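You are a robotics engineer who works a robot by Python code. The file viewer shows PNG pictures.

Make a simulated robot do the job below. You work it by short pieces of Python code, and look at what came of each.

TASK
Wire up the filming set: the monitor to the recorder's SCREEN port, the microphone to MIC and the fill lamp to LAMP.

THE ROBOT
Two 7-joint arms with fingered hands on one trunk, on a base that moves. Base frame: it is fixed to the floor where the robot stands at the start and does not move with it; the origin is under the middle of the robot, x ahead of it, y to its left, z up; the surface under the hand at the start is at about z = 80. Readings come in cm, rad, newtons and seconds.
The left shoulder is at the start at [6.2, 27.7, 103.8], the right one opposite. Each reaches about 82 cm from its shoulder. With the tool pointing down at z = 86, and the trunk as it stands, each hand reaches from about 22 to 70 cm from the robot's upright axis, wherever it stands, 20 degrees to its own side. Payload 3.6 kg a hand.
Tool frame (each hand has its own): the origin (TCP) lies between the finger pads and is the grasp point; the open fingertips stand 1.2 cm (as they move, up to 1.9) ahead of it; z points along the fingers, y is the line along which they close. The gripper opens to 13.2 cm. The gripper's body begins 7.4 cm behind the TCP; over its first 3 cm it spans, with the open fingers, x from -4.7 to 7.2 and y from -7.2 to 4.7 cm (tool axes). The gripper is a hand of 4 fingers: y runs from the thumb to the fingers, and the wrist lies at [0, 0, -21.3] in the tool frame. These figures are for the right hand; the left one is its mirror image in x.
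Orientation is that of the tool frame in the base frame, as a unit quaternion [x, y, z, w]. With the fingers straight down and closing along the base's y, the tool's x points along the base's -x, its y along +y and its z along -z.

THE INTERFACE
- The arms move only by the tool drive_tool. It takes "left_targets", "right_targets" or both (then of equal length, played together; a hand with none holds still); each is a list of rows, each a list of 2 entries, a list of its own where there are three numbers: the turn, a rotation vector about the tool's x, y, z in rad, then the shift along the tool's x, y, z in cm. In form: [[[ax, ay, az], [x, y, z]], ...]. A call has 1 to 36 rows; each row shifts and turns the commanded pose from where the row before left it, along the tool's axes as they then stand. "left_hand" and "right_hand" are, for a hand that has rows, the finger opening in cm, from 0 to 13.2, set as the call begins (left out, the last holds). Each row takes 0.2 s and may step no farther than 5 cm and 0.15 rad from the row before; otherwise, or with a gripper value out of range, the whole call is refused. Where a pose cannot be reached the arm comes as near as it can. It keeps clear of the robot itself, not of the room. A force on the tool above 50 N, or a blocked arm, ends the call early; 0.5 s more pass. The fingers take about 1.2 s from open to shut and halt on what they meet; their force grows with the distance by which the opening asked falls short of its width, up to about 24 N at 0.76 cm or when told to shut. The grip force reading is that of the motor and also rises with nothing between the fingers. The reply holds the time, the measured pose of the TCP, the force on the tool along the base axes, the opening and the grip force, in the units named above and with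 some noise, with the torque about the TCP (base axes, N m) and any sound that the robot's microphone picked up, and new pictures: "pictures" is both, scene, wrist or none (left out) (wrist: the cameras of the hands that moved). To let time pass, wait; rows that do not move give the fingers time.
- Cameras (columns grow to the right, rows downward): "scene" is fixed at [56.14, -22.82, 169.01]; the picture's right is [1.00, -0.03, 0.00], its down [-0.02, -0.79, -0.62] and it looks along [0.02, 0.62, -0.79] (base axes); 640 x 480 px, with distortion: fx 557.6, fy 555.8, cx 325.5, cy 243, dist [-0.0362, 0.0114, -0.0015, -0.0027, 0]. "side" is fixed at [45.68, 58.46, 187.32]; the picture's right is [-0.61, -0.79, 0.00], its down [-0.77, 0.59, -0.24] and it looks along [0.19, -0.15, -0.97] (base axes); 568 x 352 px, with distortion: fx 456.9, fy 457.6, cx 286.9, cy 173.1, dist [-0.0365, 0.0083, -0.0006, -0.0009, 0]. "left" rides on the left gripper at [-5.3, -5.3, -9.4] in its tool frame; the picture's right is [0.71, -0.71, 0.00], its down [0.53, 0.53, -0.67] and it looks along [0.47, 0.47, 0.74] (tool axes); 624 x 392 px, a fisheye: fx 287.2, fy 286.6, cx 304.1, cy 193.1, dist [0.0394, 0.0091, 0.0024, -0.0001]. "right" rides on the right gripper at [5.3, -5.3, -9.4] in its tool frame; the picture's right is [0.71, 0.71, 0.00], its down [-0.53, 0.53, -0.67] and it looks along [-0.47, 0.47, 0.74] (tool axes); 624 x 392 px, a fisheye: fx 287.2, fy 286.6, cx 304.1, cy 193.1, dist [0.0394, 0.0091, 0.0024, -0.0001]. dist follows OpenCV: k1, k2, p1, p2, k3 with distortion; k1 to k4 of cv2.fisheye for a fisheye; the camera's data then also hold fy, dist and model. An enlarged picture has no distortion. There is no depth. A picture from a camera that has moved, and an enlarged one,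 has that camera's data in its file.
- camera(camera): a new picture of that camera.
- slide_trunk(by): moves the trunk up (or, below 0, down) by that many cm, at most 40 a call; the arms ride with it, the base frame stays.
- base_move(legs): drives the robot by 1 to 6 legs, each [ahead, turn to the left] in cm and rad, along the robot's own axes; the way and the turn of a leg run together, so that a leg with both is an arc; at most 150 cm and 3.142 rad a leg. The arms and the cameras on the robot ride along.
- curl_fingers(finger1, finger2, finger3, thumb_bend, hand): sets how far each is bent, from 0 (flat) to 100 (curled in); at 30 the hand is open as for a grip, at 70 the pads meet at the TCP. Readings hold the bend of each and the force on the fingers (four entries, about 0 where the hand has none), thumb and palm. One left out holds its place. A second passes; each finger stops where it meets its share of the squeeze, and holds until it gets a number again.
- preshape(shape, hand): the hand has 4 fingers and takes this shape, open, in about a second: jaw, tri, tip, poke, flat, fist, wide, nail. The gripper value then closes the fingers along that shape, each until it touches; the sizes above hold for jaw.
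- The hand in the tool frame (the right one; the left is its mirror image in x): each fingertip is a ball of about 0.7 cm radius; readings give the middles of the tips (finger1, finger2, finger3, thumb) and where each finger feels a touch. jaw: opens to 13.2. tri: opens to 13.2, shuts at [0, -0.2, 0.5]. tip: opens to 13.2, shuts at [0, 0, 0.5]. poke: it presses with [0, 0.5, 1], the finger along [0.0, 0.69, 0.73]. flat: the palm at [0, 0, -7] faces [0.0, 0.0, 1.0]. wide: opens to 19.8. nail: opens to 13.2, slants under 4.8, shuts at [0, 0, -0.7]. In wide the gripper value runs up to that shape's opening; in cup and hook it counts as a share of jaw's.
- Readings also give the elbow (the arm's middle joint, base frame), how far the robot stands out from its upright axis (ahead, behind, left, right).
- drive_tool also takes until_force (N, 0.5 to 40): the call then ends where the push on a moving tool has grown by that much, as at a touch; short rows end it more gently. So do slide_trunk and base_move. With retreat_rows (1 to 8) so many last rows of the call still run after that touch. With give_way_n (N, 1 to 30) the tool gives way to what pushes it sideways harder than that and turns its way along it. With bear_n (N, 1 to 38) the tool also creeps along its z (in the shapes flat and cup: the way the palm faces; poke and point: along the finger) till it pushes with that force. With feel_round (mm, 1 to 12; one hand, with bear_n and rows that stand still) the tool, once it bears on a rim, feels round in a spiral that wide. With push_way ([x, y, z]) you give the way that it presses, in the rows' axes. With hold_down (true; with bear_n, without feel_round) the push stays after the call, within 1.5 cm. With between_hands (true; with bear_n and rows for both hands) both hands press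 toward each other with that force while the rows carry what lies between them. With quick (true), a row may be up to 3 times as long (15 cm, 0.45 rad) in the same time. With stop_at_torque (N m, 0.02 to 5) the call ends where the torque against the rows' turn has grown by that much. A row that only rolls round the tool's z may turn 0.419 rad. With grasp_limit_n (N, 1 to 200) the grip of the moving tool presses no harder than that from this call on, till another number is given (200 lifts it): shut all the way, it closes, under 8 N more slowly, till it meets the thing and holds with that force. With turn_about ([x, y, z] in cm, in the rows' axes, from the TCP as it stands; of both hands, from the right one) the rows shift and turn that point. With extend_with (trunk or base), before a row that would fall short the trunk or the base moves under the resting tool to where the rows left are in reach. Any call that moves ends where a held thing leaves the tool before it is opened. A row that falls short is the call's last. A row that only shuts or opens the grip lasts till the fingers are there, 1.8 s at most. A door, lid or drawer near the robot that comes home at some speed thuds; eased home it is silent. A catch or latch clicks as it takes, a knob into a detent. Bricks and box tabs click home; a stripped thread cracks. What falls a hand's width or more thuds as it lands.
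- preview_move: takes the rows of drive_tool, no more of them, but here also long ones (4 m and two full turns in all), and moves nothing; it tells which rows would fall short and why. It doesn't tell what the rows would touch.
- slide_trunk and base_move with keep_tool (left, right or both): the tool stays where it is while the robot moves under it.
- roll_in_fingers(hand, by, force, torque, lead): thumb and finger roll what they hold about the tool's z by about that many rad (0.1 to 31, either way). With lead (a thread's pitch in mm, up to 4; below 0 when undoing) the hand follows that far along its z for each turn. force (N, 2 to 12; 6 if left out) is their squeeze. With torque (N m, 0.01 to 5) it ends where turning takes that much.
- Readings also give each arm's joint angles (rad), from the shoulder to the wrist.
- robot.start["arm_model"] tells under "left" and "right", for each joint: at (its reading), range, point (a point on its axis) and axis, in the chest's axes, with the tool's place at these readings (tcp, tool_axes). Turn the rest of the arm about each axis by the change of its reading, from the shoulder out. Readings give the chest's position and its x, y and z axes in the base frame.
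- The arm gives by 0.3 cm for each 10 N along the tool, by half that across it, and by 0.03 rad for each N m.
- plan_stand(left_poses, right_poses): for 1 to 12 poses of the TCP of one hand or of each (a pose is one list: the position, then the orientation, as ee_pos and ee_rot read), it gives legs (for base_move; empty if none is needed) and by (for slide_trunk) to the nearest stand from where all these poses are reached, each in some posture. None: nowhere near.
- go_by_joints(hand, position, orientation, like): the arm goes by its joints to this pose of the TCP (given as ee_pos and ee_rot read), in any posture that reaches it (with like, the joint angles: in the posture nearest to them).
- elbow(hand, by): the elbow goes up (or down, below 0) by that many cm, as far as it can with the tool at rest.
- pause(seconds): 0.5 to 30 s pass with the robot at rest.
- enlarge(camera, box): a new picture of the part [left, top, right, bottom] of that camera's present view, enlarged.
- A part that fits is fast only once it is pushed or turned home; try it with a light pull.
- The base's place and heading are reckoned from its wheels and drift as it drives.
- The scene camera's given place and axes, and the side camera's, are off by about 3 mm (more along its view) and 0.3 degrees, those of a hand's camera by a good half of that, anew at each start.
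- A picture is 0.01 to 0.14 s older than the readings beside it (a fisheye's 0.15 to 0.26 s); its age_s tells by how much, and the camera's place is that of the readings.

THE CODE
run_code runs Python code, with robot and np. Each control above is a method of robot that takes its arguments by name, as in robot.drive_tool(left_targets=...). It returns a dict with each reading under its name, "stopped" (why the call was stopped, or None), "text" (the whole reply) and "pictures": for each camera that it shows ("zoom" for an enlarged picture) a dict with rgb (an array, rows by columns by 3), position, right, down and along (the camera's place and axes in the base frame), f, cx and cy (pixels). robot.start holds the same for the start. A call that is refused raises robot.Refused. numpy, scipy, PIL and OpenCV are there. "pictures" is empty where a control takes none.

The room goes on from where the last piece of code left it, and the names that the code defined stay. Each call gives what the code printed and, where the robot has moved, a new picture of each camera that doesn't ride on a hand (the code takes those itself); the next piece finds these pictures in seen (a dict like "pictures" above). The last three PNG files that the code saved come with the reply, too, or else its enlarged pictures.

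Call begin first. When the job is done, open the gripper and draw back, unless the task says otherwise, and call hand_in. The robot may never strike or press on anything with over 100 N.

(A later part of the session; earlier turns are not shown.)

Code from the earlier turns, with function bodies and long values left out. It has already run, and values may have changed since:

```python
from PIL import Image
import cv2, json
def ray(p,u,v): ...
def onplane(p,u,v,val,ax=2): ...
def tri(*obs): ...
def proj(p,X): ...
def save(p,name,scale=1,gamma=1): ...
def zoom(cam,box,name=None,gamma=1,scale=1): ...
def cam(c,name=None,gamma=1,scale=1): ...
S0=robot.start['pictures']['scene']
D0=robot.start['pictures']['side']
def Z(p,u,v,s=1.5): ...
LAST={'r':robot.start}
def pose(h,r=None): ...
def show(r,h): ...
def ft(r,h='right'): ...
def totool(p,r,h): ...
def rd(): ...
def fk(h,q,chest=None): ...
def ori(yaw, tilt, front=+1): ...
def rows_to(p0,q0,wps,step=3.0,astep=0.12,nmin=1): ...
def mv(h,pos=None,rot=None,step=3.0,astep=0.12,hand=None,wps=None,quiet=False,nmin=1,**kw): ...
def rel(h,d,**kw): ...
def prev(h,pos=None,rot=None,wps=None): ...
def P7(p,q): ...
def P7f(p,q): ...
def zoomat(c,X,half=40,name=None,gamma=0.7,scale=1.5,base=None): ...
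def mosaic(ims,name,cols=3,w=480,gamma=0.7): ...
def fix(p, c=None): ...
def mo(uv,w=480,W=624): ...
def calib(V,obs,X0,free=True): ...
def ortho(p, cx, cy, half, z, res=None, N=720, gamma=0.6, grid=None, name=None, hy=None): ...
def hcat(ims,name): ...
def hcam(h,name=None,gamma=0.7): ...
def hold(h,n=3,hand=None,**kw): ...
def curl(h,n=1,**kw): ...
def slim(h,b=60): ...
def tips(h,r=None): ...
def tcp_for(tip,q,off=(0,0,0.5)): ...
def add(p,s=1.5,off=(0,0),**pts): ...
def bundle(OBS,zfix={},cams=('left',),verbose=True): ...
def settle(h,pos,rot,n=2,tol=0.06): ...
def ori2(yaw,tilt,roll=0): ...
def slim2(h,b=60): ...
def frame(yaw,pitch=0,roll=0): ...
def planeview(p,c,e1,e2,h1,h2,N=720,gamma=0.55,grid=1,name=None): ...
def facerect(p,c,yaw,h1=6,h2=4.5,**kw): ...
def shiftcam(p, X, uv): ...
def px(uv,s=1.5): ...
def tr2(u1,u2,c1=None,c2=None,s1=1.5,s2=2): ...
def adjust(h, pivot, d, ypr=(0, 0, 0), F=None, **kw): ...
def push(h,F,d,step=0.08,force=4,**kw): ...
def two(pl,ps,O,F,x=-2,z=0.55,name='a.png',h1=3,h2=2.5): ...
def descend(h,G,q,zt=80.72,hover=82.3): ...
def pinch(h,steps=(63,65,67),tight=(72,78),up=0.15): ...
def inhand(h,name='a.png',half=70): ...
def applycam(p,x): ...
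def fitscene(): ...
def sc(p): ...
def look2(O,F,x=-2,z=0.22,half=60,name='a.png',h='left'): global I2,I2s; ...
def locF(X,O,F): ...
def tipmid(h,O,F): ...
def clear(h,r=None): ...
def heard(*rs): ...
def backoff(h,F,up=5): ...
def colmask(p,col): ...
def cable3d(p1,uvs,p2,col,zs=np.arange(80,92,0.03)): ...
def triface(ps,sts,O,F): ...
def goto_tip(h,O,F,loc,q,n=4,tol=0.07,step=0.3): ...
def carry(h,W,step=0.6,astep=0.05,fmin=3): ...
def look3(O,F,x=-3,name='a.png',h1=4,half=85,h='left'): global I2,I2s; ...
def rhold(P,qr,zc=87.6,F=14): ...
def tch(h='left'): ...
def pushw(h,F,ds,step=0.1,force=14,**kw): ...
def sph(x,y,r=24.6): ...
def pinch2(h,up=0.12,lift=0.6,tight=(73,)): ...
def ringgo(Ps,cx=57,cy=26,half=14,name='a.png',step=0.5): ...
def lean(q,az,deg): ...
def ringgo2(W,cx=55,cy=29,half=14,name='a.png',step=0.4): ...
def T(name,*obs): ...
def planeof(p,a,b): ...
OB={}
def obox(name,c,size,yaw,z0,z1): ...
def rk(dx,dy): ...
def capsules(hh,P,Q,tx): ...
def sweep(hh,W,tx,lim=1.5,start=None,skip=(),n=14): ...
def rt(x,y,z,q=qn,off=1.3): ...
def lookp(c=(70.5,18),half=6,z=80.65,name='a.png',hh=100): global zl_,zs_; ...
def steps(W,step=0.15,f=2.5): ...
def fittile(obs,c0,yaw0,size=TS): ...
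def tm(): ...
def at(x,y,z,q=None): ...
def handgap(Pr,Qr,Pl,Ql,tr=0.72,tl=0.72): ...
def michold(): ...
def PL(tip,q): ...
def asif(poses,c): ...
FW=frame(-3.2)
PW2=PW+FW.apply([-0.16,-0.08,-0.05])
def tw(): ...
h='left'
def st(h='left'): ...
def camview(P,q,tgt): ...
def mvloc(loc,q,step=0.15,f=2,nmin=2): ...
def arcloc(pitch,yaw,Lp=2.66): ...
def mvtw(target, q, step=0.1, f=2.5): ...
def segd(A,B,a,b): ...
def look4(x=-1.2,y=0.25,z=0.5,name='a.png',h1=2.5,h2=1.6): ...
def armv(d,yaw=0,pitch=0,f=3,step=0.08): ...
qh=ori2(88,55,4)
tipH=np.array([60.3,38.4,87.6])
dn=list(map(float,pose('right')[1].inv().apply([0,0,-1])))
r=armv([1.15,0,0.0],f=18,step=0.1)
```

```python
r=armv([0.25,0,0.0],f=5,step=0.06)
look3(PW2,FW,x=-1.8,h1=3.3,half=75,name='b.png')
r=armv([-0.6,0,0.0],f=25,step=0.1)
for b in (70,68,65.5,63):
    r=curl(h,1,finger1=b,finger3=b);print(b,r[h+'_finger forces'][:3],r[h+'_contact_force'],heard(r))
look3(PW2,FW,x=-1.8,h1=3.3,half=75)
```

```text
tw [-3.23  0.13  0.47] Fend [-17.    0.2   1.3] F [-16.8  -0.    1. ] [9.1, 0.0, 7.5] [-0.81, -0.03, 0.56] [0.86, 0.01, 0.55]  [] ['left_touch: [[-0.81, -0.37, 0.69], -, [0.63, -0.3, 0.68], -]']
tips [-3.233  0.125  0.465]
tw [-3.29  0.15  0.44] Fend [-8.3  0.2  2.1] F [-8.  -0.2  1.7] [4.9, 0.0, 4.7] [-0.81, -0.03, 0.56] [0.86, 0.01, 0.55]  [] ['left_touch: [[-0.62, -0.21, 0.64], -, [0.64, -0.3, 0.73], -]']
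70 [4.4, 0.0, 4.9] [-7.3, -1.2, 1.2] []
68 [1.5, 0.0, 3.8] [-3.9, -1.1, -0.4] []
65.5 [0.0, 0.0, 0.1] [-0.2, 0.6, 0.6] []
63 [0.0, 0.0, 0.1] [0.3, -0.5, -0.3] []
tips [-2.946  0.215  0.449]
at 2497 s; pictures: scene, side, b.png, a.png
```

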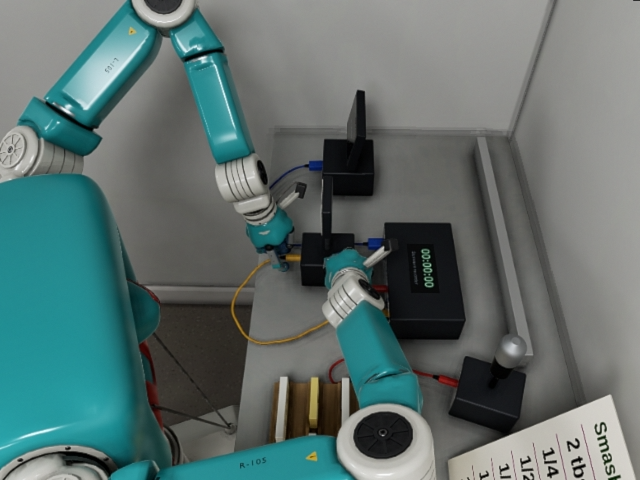

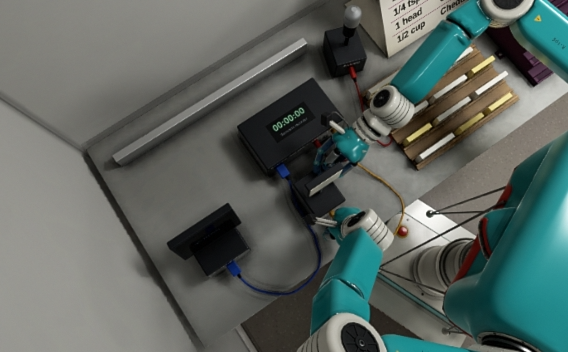

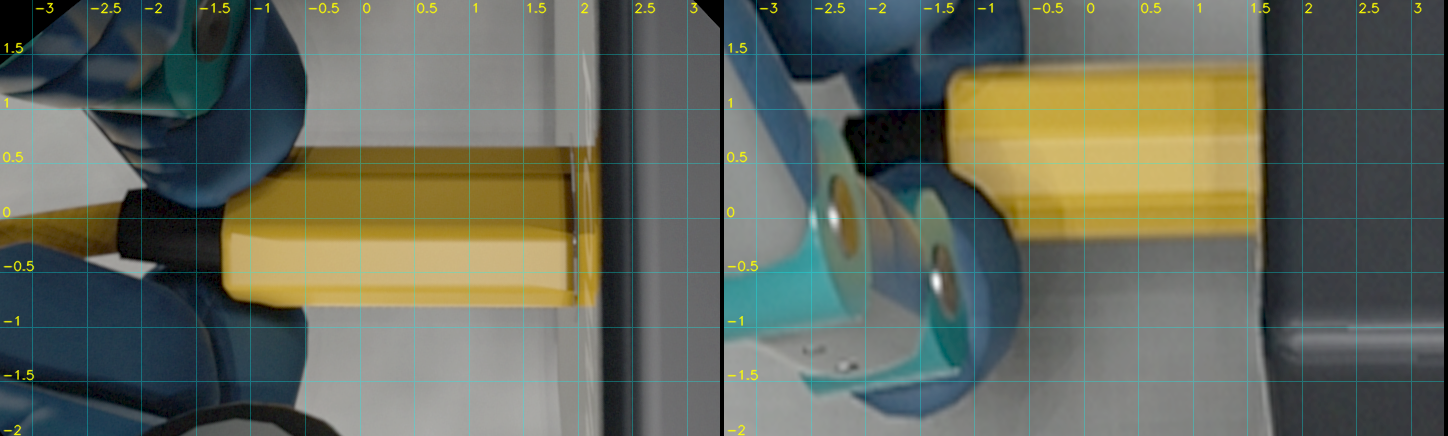

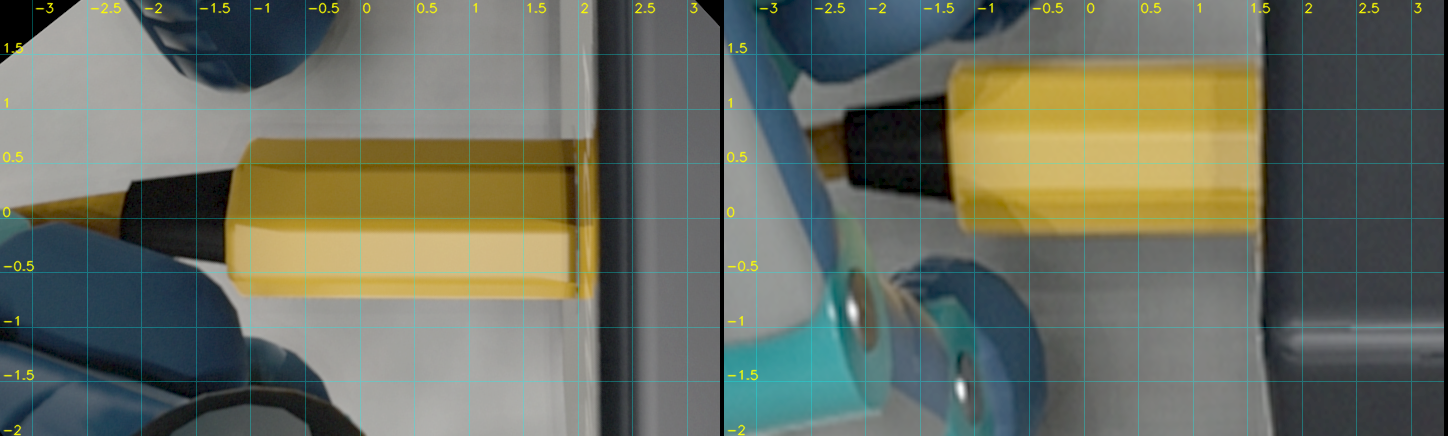

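```python
p,q=pose(h)
W=[(p+np.array([-0.3,0,2.5]),q),(p+np.array([-1.5,0.5,8]),q)]
sweep(h,W,1.9,lim=2)
r=mv(h,wps=W,step=0.5,until_force=3);clear(h)
pr,qr=pose('right')
r=mv('right',pr+np.array([0,-0.1,1.2]),qr,step=0.2);print(heard(r))
r=mv('right',pr+np.array([0.5,-4,2.8]),qr,step=0.6,until_force=4)
r=mv('right',np.array([62,27,97.]),ori2(60,35,5),step=1.2,astep=0.06,until_force=4)
look3(PW2,FW,x=-1.8,h1=4,half=60)
```

```text
sweep ['w0:th-lampbase 1.40']
t=2502.2 left pos [47.44 41.86 92.45] z [ 0.259 -0.02  -0.966] y [-0.964  0.054 -0.26 ] F [0.2, -0.6, 0.6] w 3.76 g 0.1 elb [27.13, 60.58, 130.43] stop None
   clear ['cam-lamp head:4.3']
t=2504.1 right pos [60.47 37.98 88.24] z [-0.011  0.822 -0.57 ] y [-0.078 -0.569 -0.819] F [0.1, 0.1, 0.3] w 3.55 g 0.0 elb [62.07, -5.18, 113.29] stop None
[]
t=2506.5 right pos [61.17 33.95 90.89] z [-0.005  0.832 -0.555] y [-0.071 -0.554 -0.829] F [0.3, 0.8, 0.0] w 3.58 g 0.0 elb [62.54, -9.91, 115.2] stop None
t=2510.8 right pos [61.86 27.08 97.08] z [ 0.224  0.531 -0.817] y [-0.449 -0.688 -0.57 ] F [-0.4, 0.4, -0.1] w 3.59 g 0.1 elb [58.13, -10.95, 126.0] stop None
tips [-4.477  0.75   8.45 ]
at 2511 s; pictures: scene, side, a.png
```

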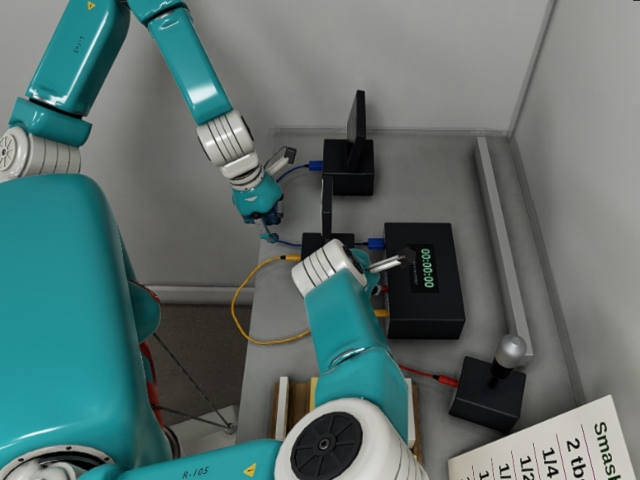

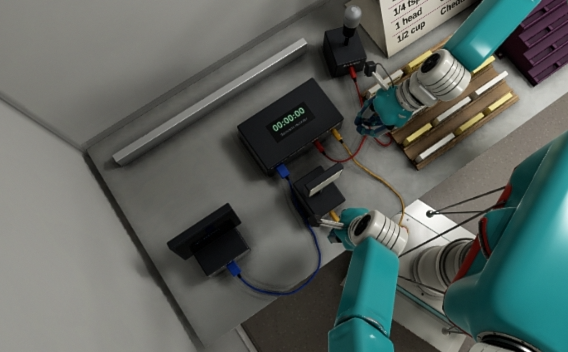

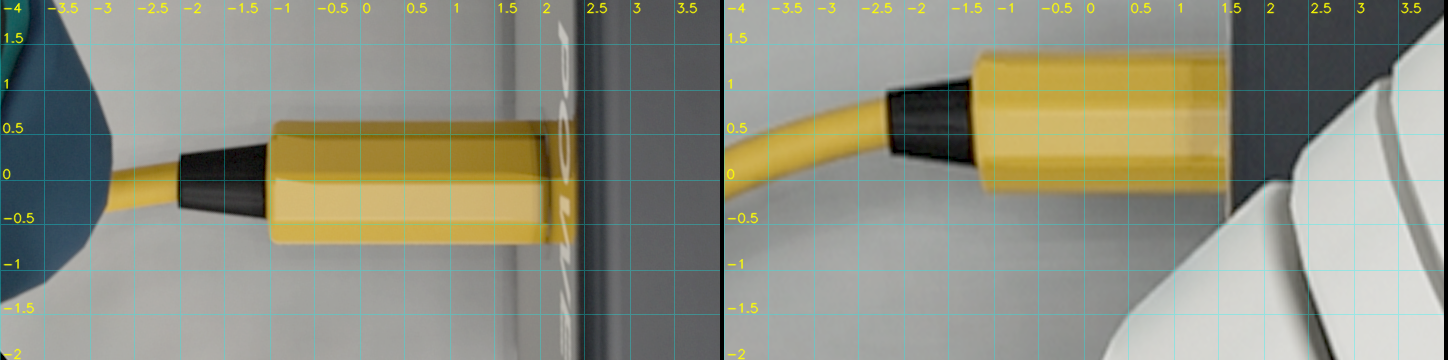

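```python
for k in ('yplug','rplug','bplug','aplug','micbase','monbase'): print(k,OB[k][0],OB[k][1])
R1=cam('right');save(R1,'a.png',2,0.7)
z=zoomat('side',np.array([66,36,83.7]),48,'b.png')
```

```text
yplug [65.1  28.65 83.8 ] [2.1 0.8 0.8]
rplug [65.5 33.8 83.8] [2.1 0.7 0.8]
bplug [55.6 66.2 83.8] [2.25 1.3  0.8 ]
aplug [75.794 15.027 83.7  ] [2.   0.65 0.7 ]
micbase [82.2   12.548 83.35 ] [4.85 3.85 3.35]
monbase [62.7  66.45 83.35] [5.65 5.35 3.35]
at 2511 s; pictures: a.png, b.png
```

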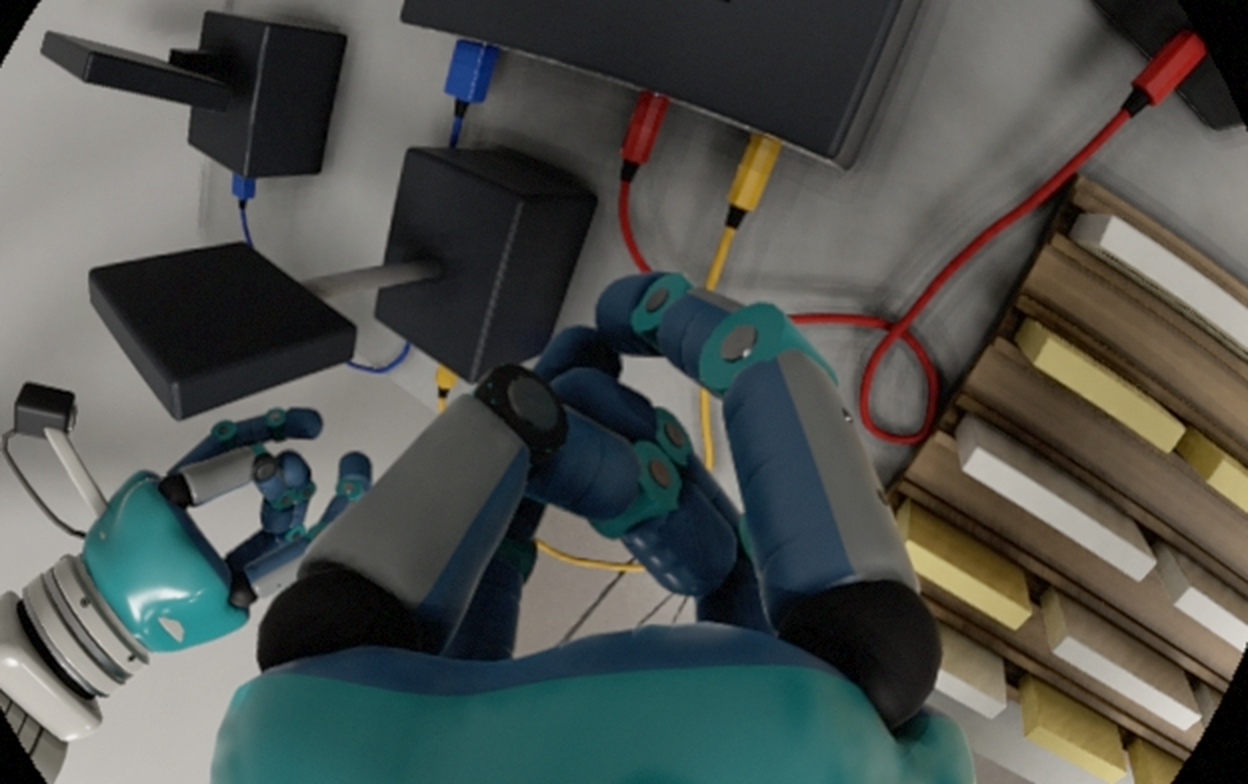

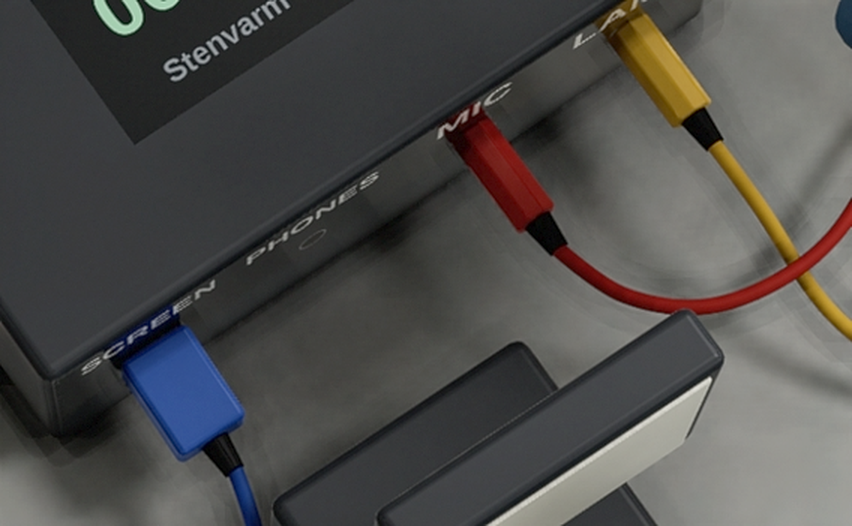

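```python
print(R1['position'])
pr,qr=pose('right')
r=mv('right',pr+np.array([65.6-R1['position'][0],1.0,-1.0]),qr,step=1,until_force=4);clear('right')
ims=[]
for c in ([67.3,28.65,83.9],[67.5,33.8,83.9],[68,44.5,83.9],[77.3,14.3,83.8]):
    z=zoomat('right',np.array(c),30);ims.append(cv2.resize((255*(z['rgb']/255.)**0.6).astype(np.uint8),(480,480),interpolation=cv2.INTER_CUBIC))
Image.fromarray(np.vstack([np.hstack(ims[:2]),np.hstack(ims[2:])])).save('a.png')
```

```text
[ 66.71  23.18 107.24]
t=2512.0 right pos [60.71 27.99 96.02] z [ 0.224  0.531 -0.817] y [-0.449 -0.688 -0.57 ] F [0.3, -0.2, -0.4] w 3.54 g 0.0 elb [58.63, -10.02, 125.78] stop None
   clear []
at 2512 s; pictures: scene, side, a.png
```

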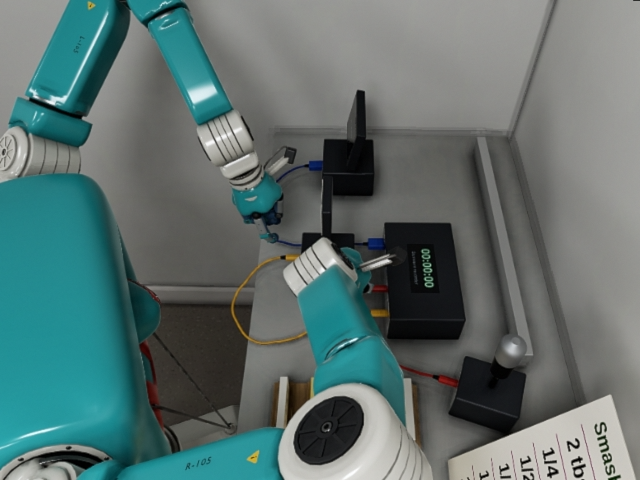

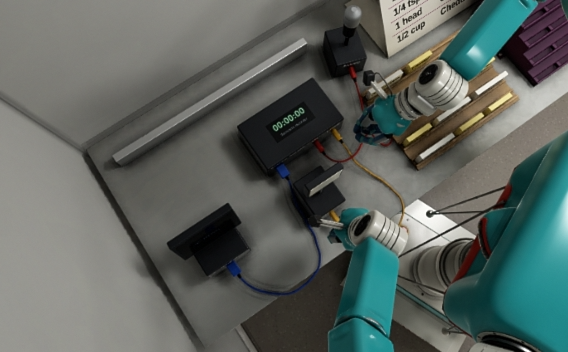

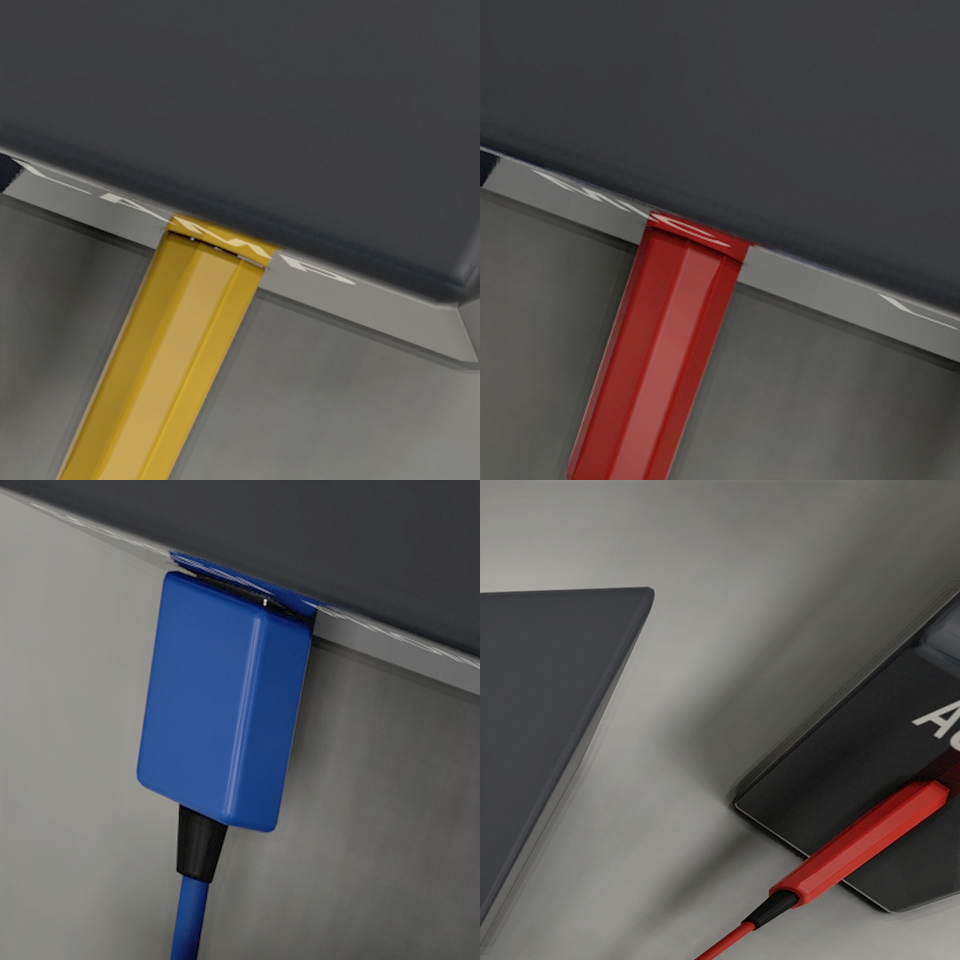

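```python
qb=ori2(60,35,5)
Wr=[(np.array([63,31,97.]),qb),(np.array([65.2,43,93.5]),ori2(30,25,0))]
q2=Wr[-1][1];print(camview(Wr[-1][0],q2,np.array([68,44.5,83.9])))
sweep('right',Wr,0.72,lim=3);prev('right',wps=Wr)
for P,ypr in [((64.5,40,92.5),(70,45,0)),((64,38,93),(80,45,0)),((63.5,38,92),(90,50,0))]:
    P=np.array(P,float);q=ori2(*ypr);print(camview(P,q,np.array([68,44.5,83.9])));sweep('right',[(P,q)],0.72,lim=3)
```

```text
(array([316.6 ,  97.88,  74.35,  -0.04,  21.14]), array([ 68.57 ,  38.825, 104.259]))
sweep ['w1:body-lamphead -0.96', 'w1:f2-lampstem 2.00']
every row is in reach
right fingertips at the last pose, as now bent (base frame): [[65.9, 42.4, 93.0], [65.0, 42.8, 95.8], [65.2, 43.4, 93.2], [62.1, 41.2, 96.0]]
(array([343.68,  93.77,  64.52,  -0.05,  21.04]), array([ 68.489,  35.463, 102.894]))
sweep ['w0:proxL-lamphead 0.49', 'w0:proxL-lampstem 2.10']
(array([344.57,  69.61,  62.15,  -0.06,  22.05]), array([ 68.716,  34.225, 103.394]))
sweep ['w0:proxL-lamphead 1.22']
(array([370.59,  65.8 ,  60.44,  -0.07,  20.93]), array([ 68.8  ,  34.206, 102.102]))
sweep ['w0:proxL-lamphead 1.41']
at 2512 s; pictures: scene, side
```

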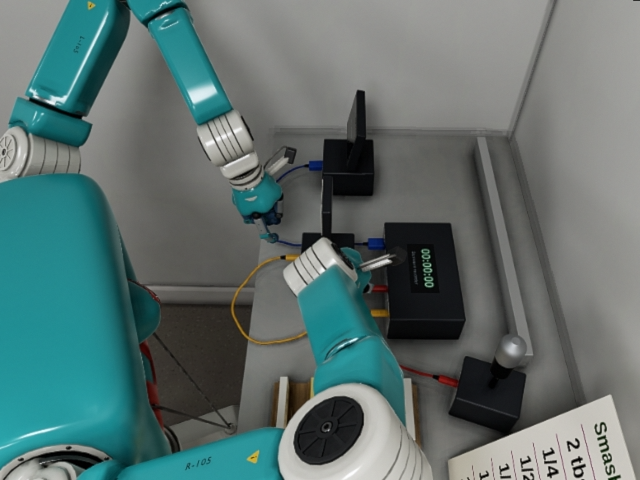

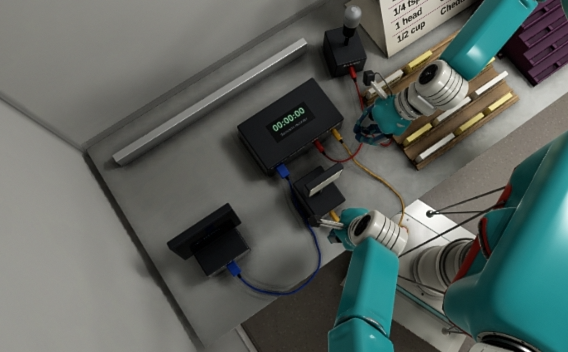

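```python
Fr=frame(-3.5);e1,e2,e3=Fr.apply(np.eye(3))
c=np.array([67.6,44.5,84.3])
z=zoomat('right',c,26);a=planeview(z,c,e1,e2,2.2,2.2,grid=0.5,gamma=0.5)
c2=np.array([57,66.2,84.3]);z2=zoomat('left',c2,26);b=planeview(z2,c2,e1,e2,2.5,2.5,grid=0.5,gamma=0.5)
Image.fromarray(np.hstack([a,b])).save('a.png');print(z['position'],z2['position'])
```

```text
[ 65.75  24.04 106.29] [ 50.69  47.15 102.77]
at 2512 s; pictures: a.png
```

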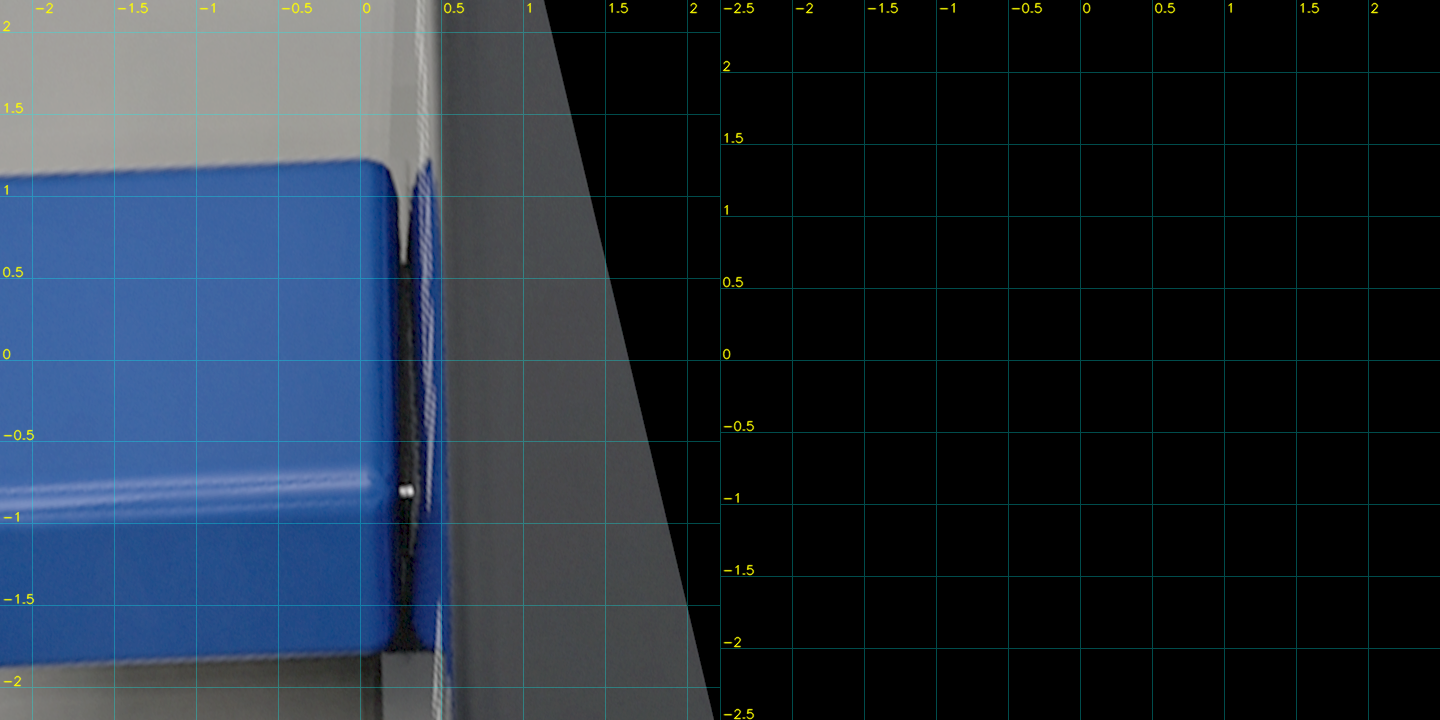

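```python
pl,ql=pose('left')
Wl=[(np.array([46.5,46,99.]),ori2(0,12)),(np.array([46,52,108.]),ori2(10,8))]
sweep('left',Wl,1.9,lim=4);prev('left',wps=Wl)
Wr=[(np.array([64,19,101.]),ori2(20,25,0)),(np.array([60,0,114.]),ori2(10,25))]
sweep('right',Wr,0.72,lim=4);prev('right',wps=Wr)
r=mv('right',*Wr[0],step=1.5,astep=0.07,until_force=5)
z=zoomat('right',np.array([77.3,14.3,83.8]),36,'a.png');print(z['position'])
z=zoomat('side',np.array([56.5,66.2,83.8]),30,'b.png')
z=zoomat('scene',np.array([56.5,66.2,83.8]),30,'c.png')
```

```text
sweep []
every row is in reach
left fingertips at the last pose, as now bent (base frame): [[45.8, 53.7, 107.4], [46.3, 52.0, 110.2], [46.5, 50.2, 107.5], [43.3, 51.4, 111.4]]
sweep []
every row is in reach
right fingertips at the last pose, as now bent (base frame): [[60.3, -0.8, 113.3], [59.6, -0.1, 116.1], [60.0, 0.4, 113.5], [56.3, -0.7, 116.4]]
t=2516.8 right pos [ 63.98  19.   100.91] z [ 0.399  0.145 -0.905] y [-0.851 -0.309 -0.425] F [-0.6, -0.1, -0.4] w 3.58 g 0.0 elb [55.62, -11.33, 130.27] stop None
[ 66.72  14.25 111.72]
at 2517 s; pictures: scene, side, a.png, b.png, c.png
```

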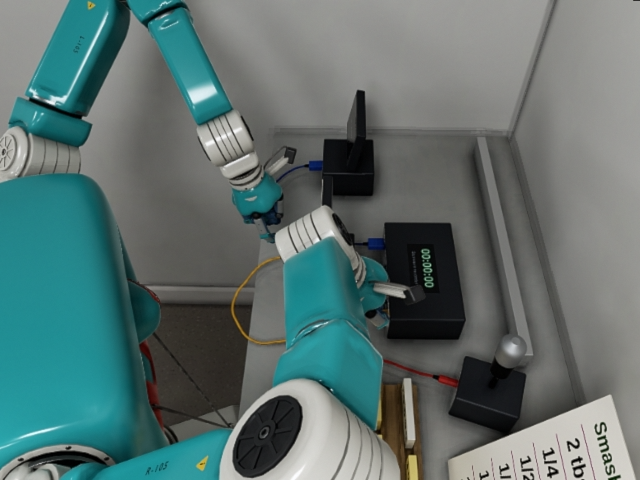

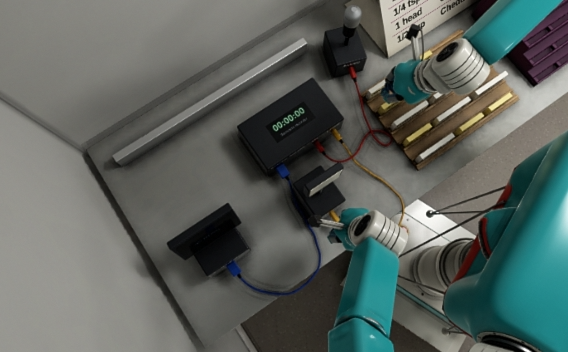

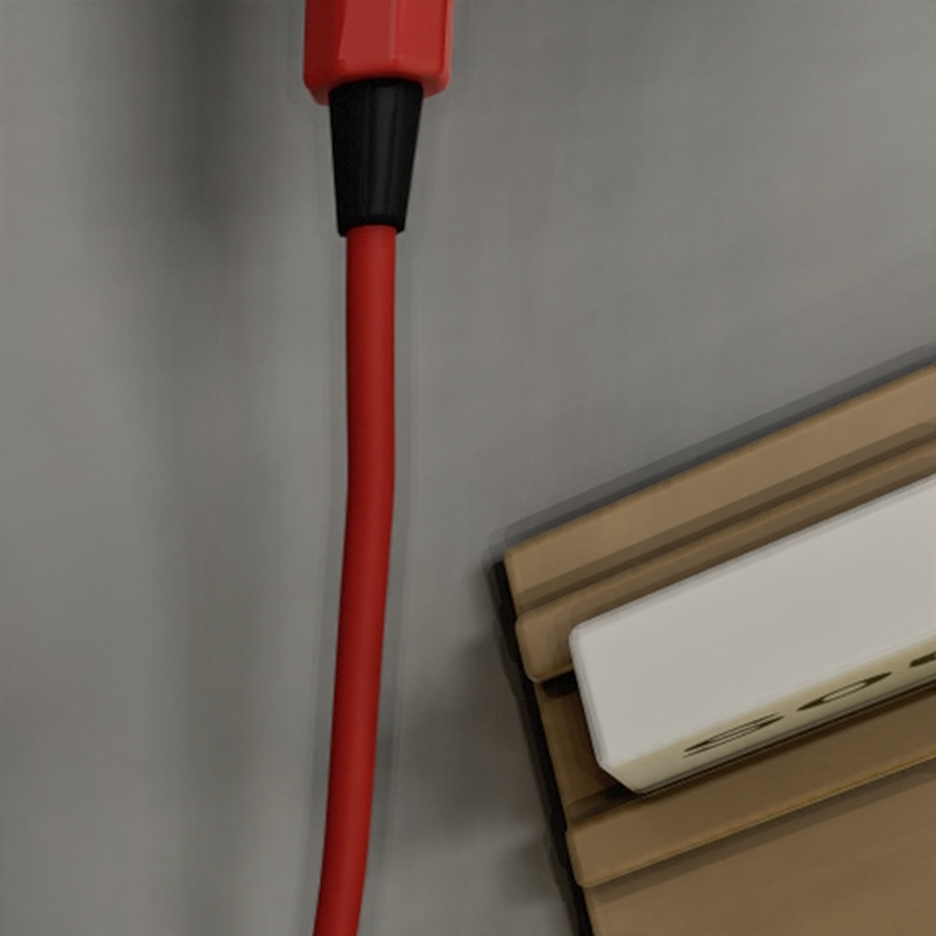

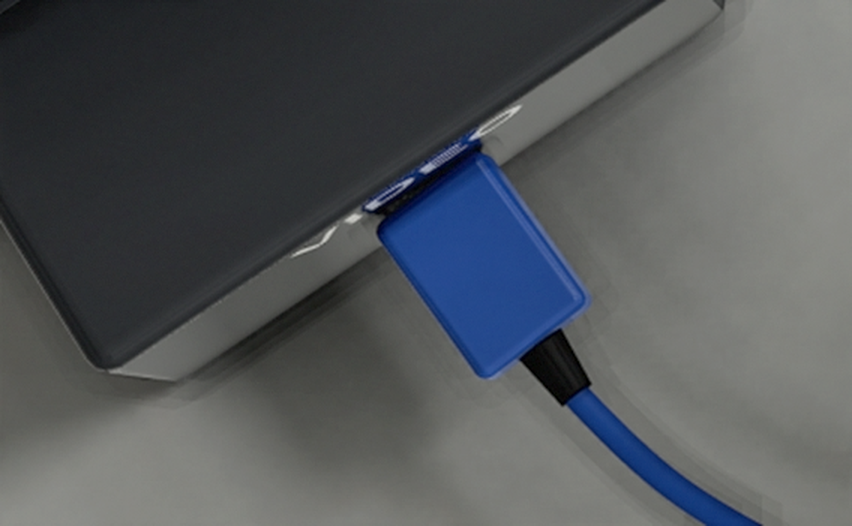

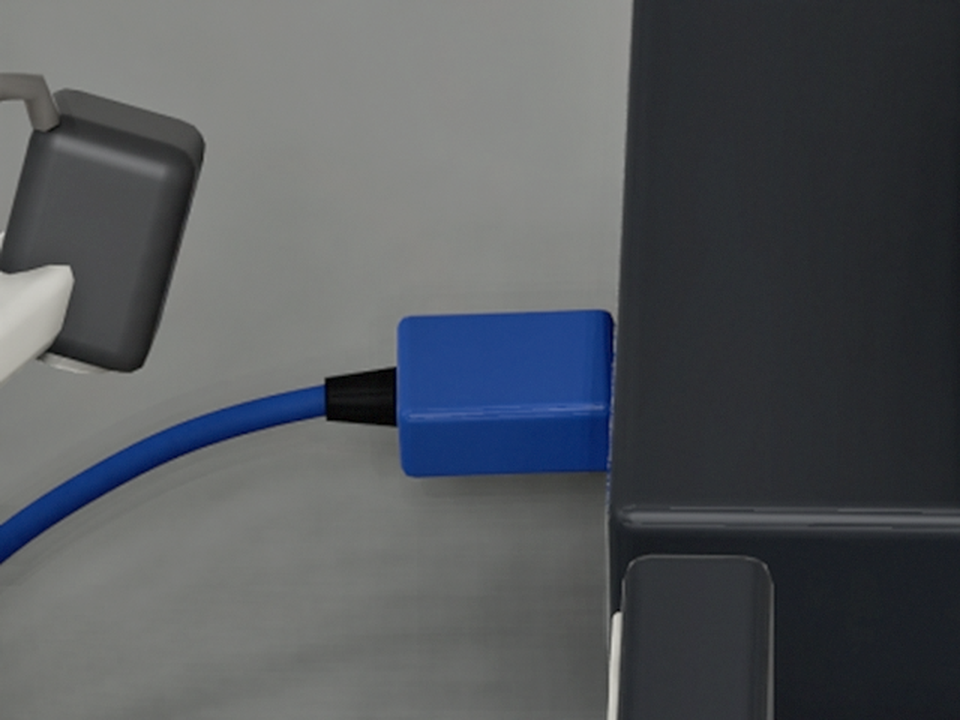

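```python
r=mv('right',np.array([60,0,114.]),ori2(10,25),step=2,astep=0.08,until_force=6)
r=mv('left',wps=[(np.array([46.5,46,99.]),ori2(0,12)),(np.array([46,54,112.]),ori2(10,8))],step=1.2,astep=0.06,until_force=5)
for hh in ('left','right'):
    r=robot.preshape(shape='jaw',hand=hh);LAST['r']=r
    r=hold(hh,7,hand=11,grasp_limit_n=200);show(r,hh)
r=robot.pause(seconds=3);LAST['r']=r;print(heard(r))
z=zoomat('scene',np.array([77.3,14.3,83.8]),30,'a.png')
z=zoomat('side',np.array([77.3,14.3,83.8]),26,'b.png')
z=zoomat('scene',np.array([62,32,82]),150,'c.png')
```

```text
t=2526.7 right pos [ 60.07  -0.03 113.97] z [ 0.414  0.081 -0.906] y [-0.893 -0.157 -0.422] F [0.4, 0.2, -1.0] w 3.58 g 0.0 elb [46.6, -30.21, 129.58] stop None
t=2536.3 left pos [ 46.12  54.02 111.99] z [ 0.138  0.025 -0.99 ] y [-0.975 -0.172 -0.14 ] F [0.5, 0.9, -0.1] w 3.8 g 0.0 elb [16.28, 64.21, 131.03] stop None
t=2539.7 left pos [ 46.12  54.   111.97] z [ 0.138  0.025 -0.99 ] y [-0.975 -0.172 -0.14 ] F [-0.4, 1.1, 0.2] w 10.78 g 0.0 elb [16.4, 64.36, 131.3] stop None
t=2543.1 right pos [ 60.08  -0.   113.94] z [ 0.415  0.078 -0.907] y [-0.893 -0.157 -0.422] F [0.3, -0.5, -0.8] w 10.84 g 0.1 elb [46.52, -29.93, 129.23] stop None
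[]
at 2546 s; pictures: scene, side, a.png, b.png, c.png
```

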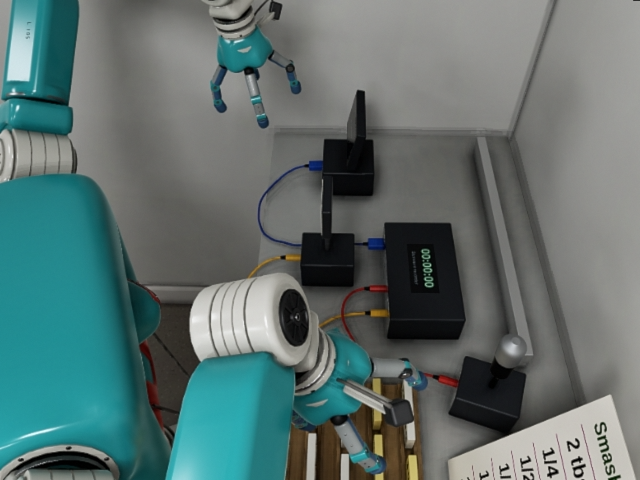

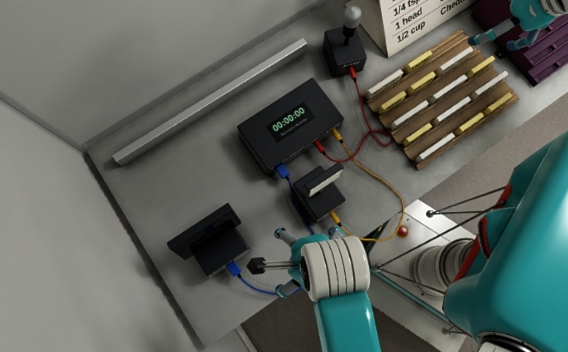

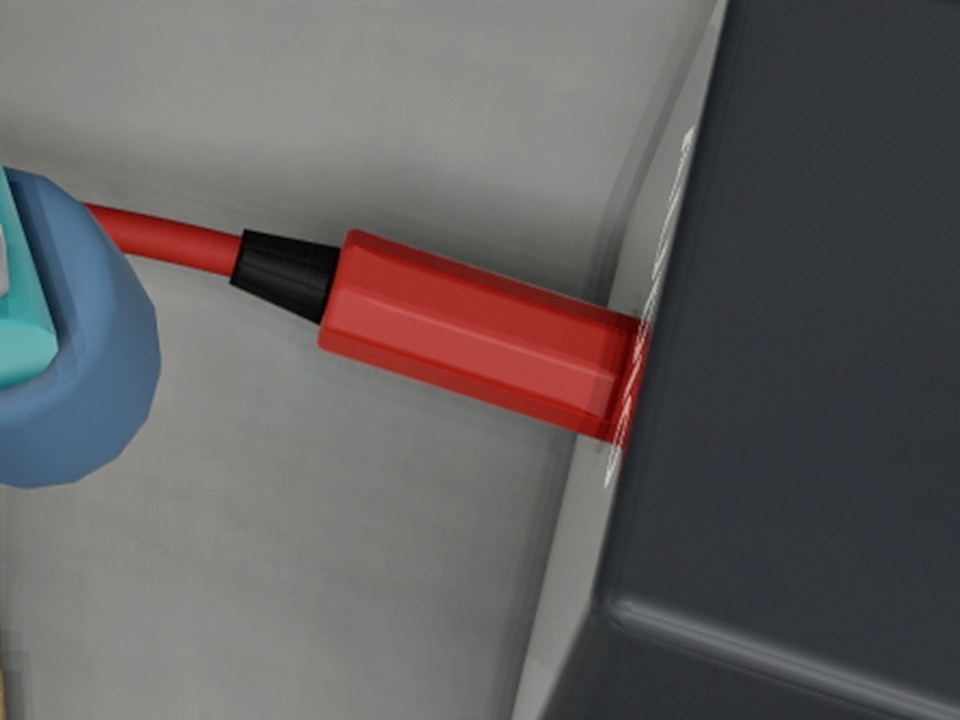

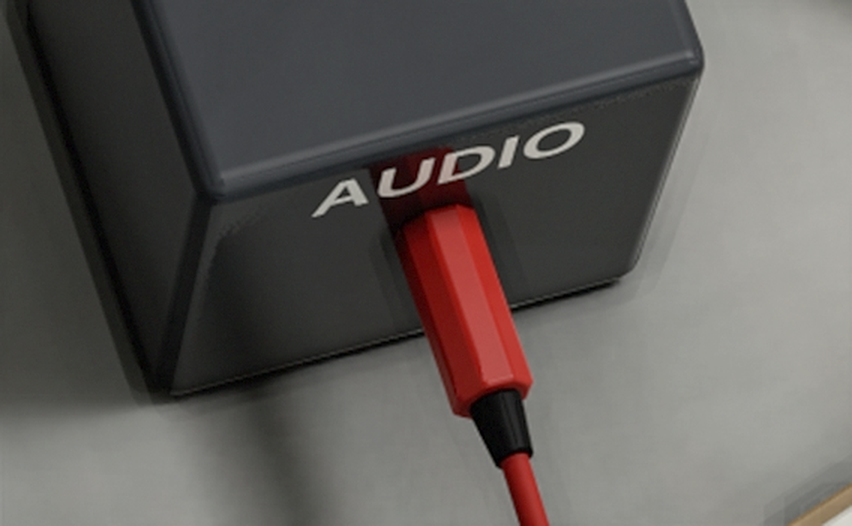

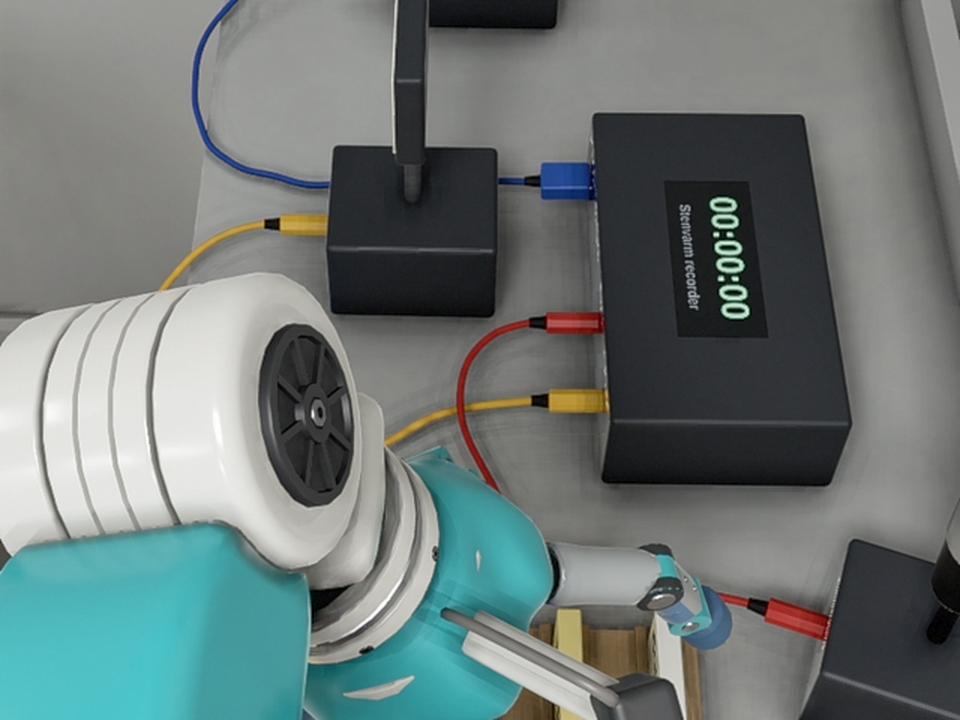

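```python
s0=robot.start['pictures'];print(s0.keys())
rows=[]
for c in ('scene','side'):
    a=s0[c]['rgb'] if c in s0 else (D0 if c=='side' else S0)['rgb'];b=cam(c)['rgb']
    im=np.hstack([a,b]);im=cv2.resize(im,(1500,int(im.shape[0]*1500/im.shape[1])),interpolation=cv2.INTER_CUBIC);rows.append((255*(im/255.)**0.75).astype(np.uint8))
Image.fromarray(np.vstack(rows)).save('a.png')
```

```text
dict_keys(['scene', 'right', 'left', 'side'])
at 2546 s; pictures: a.png
```

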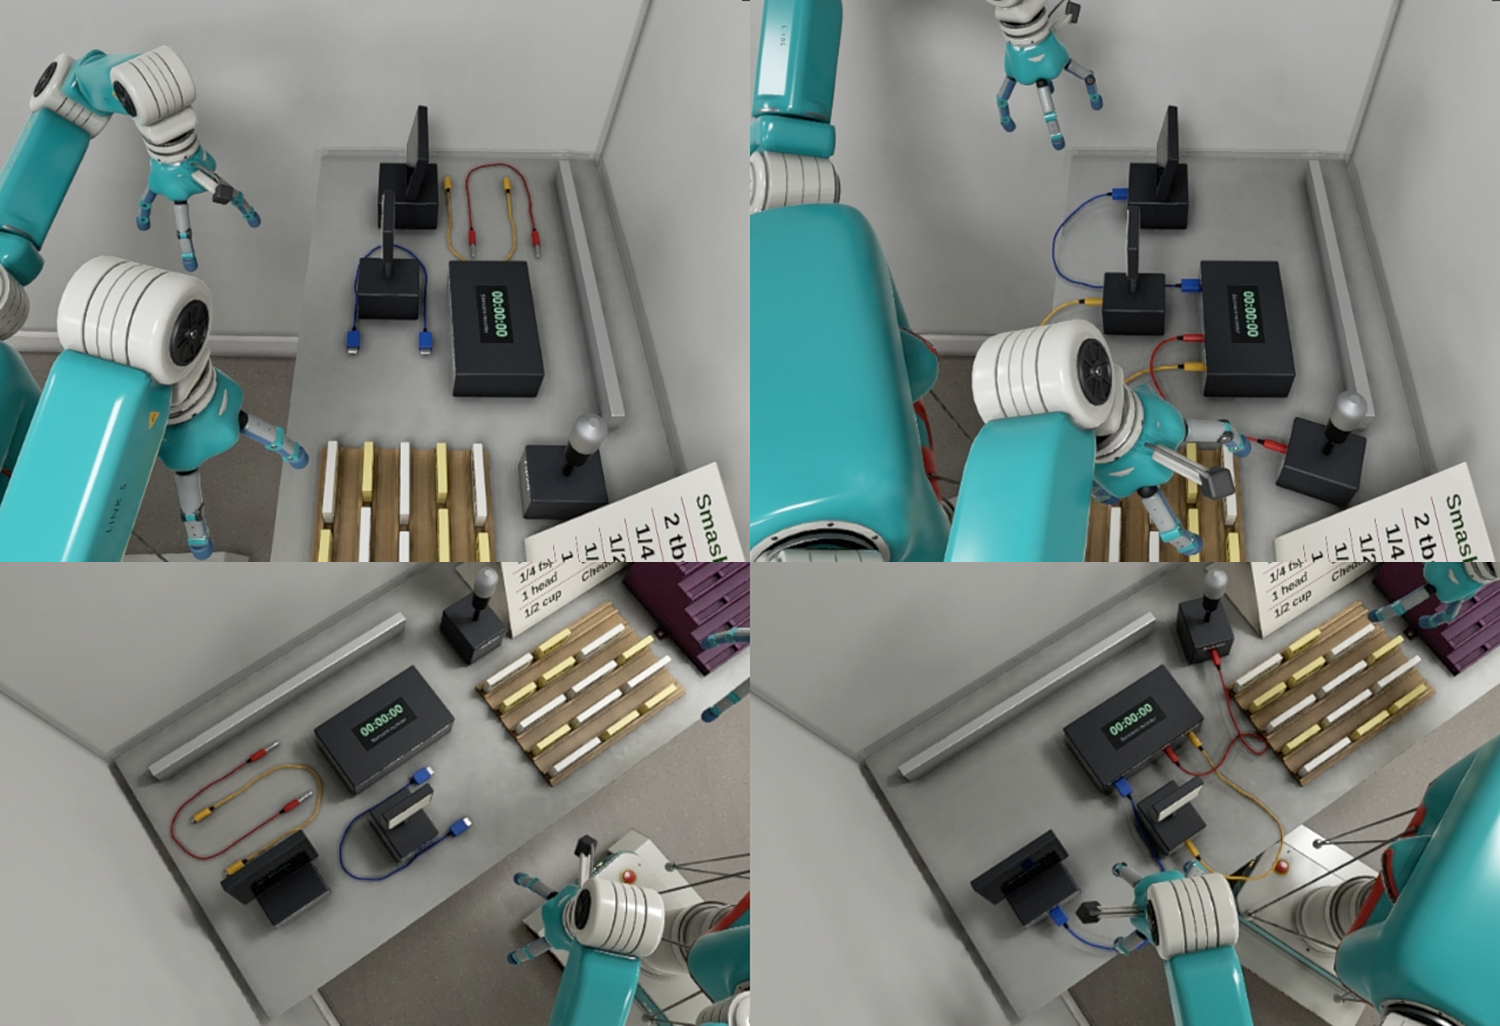

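Request:
hand_in()

```text
Handed in.
```

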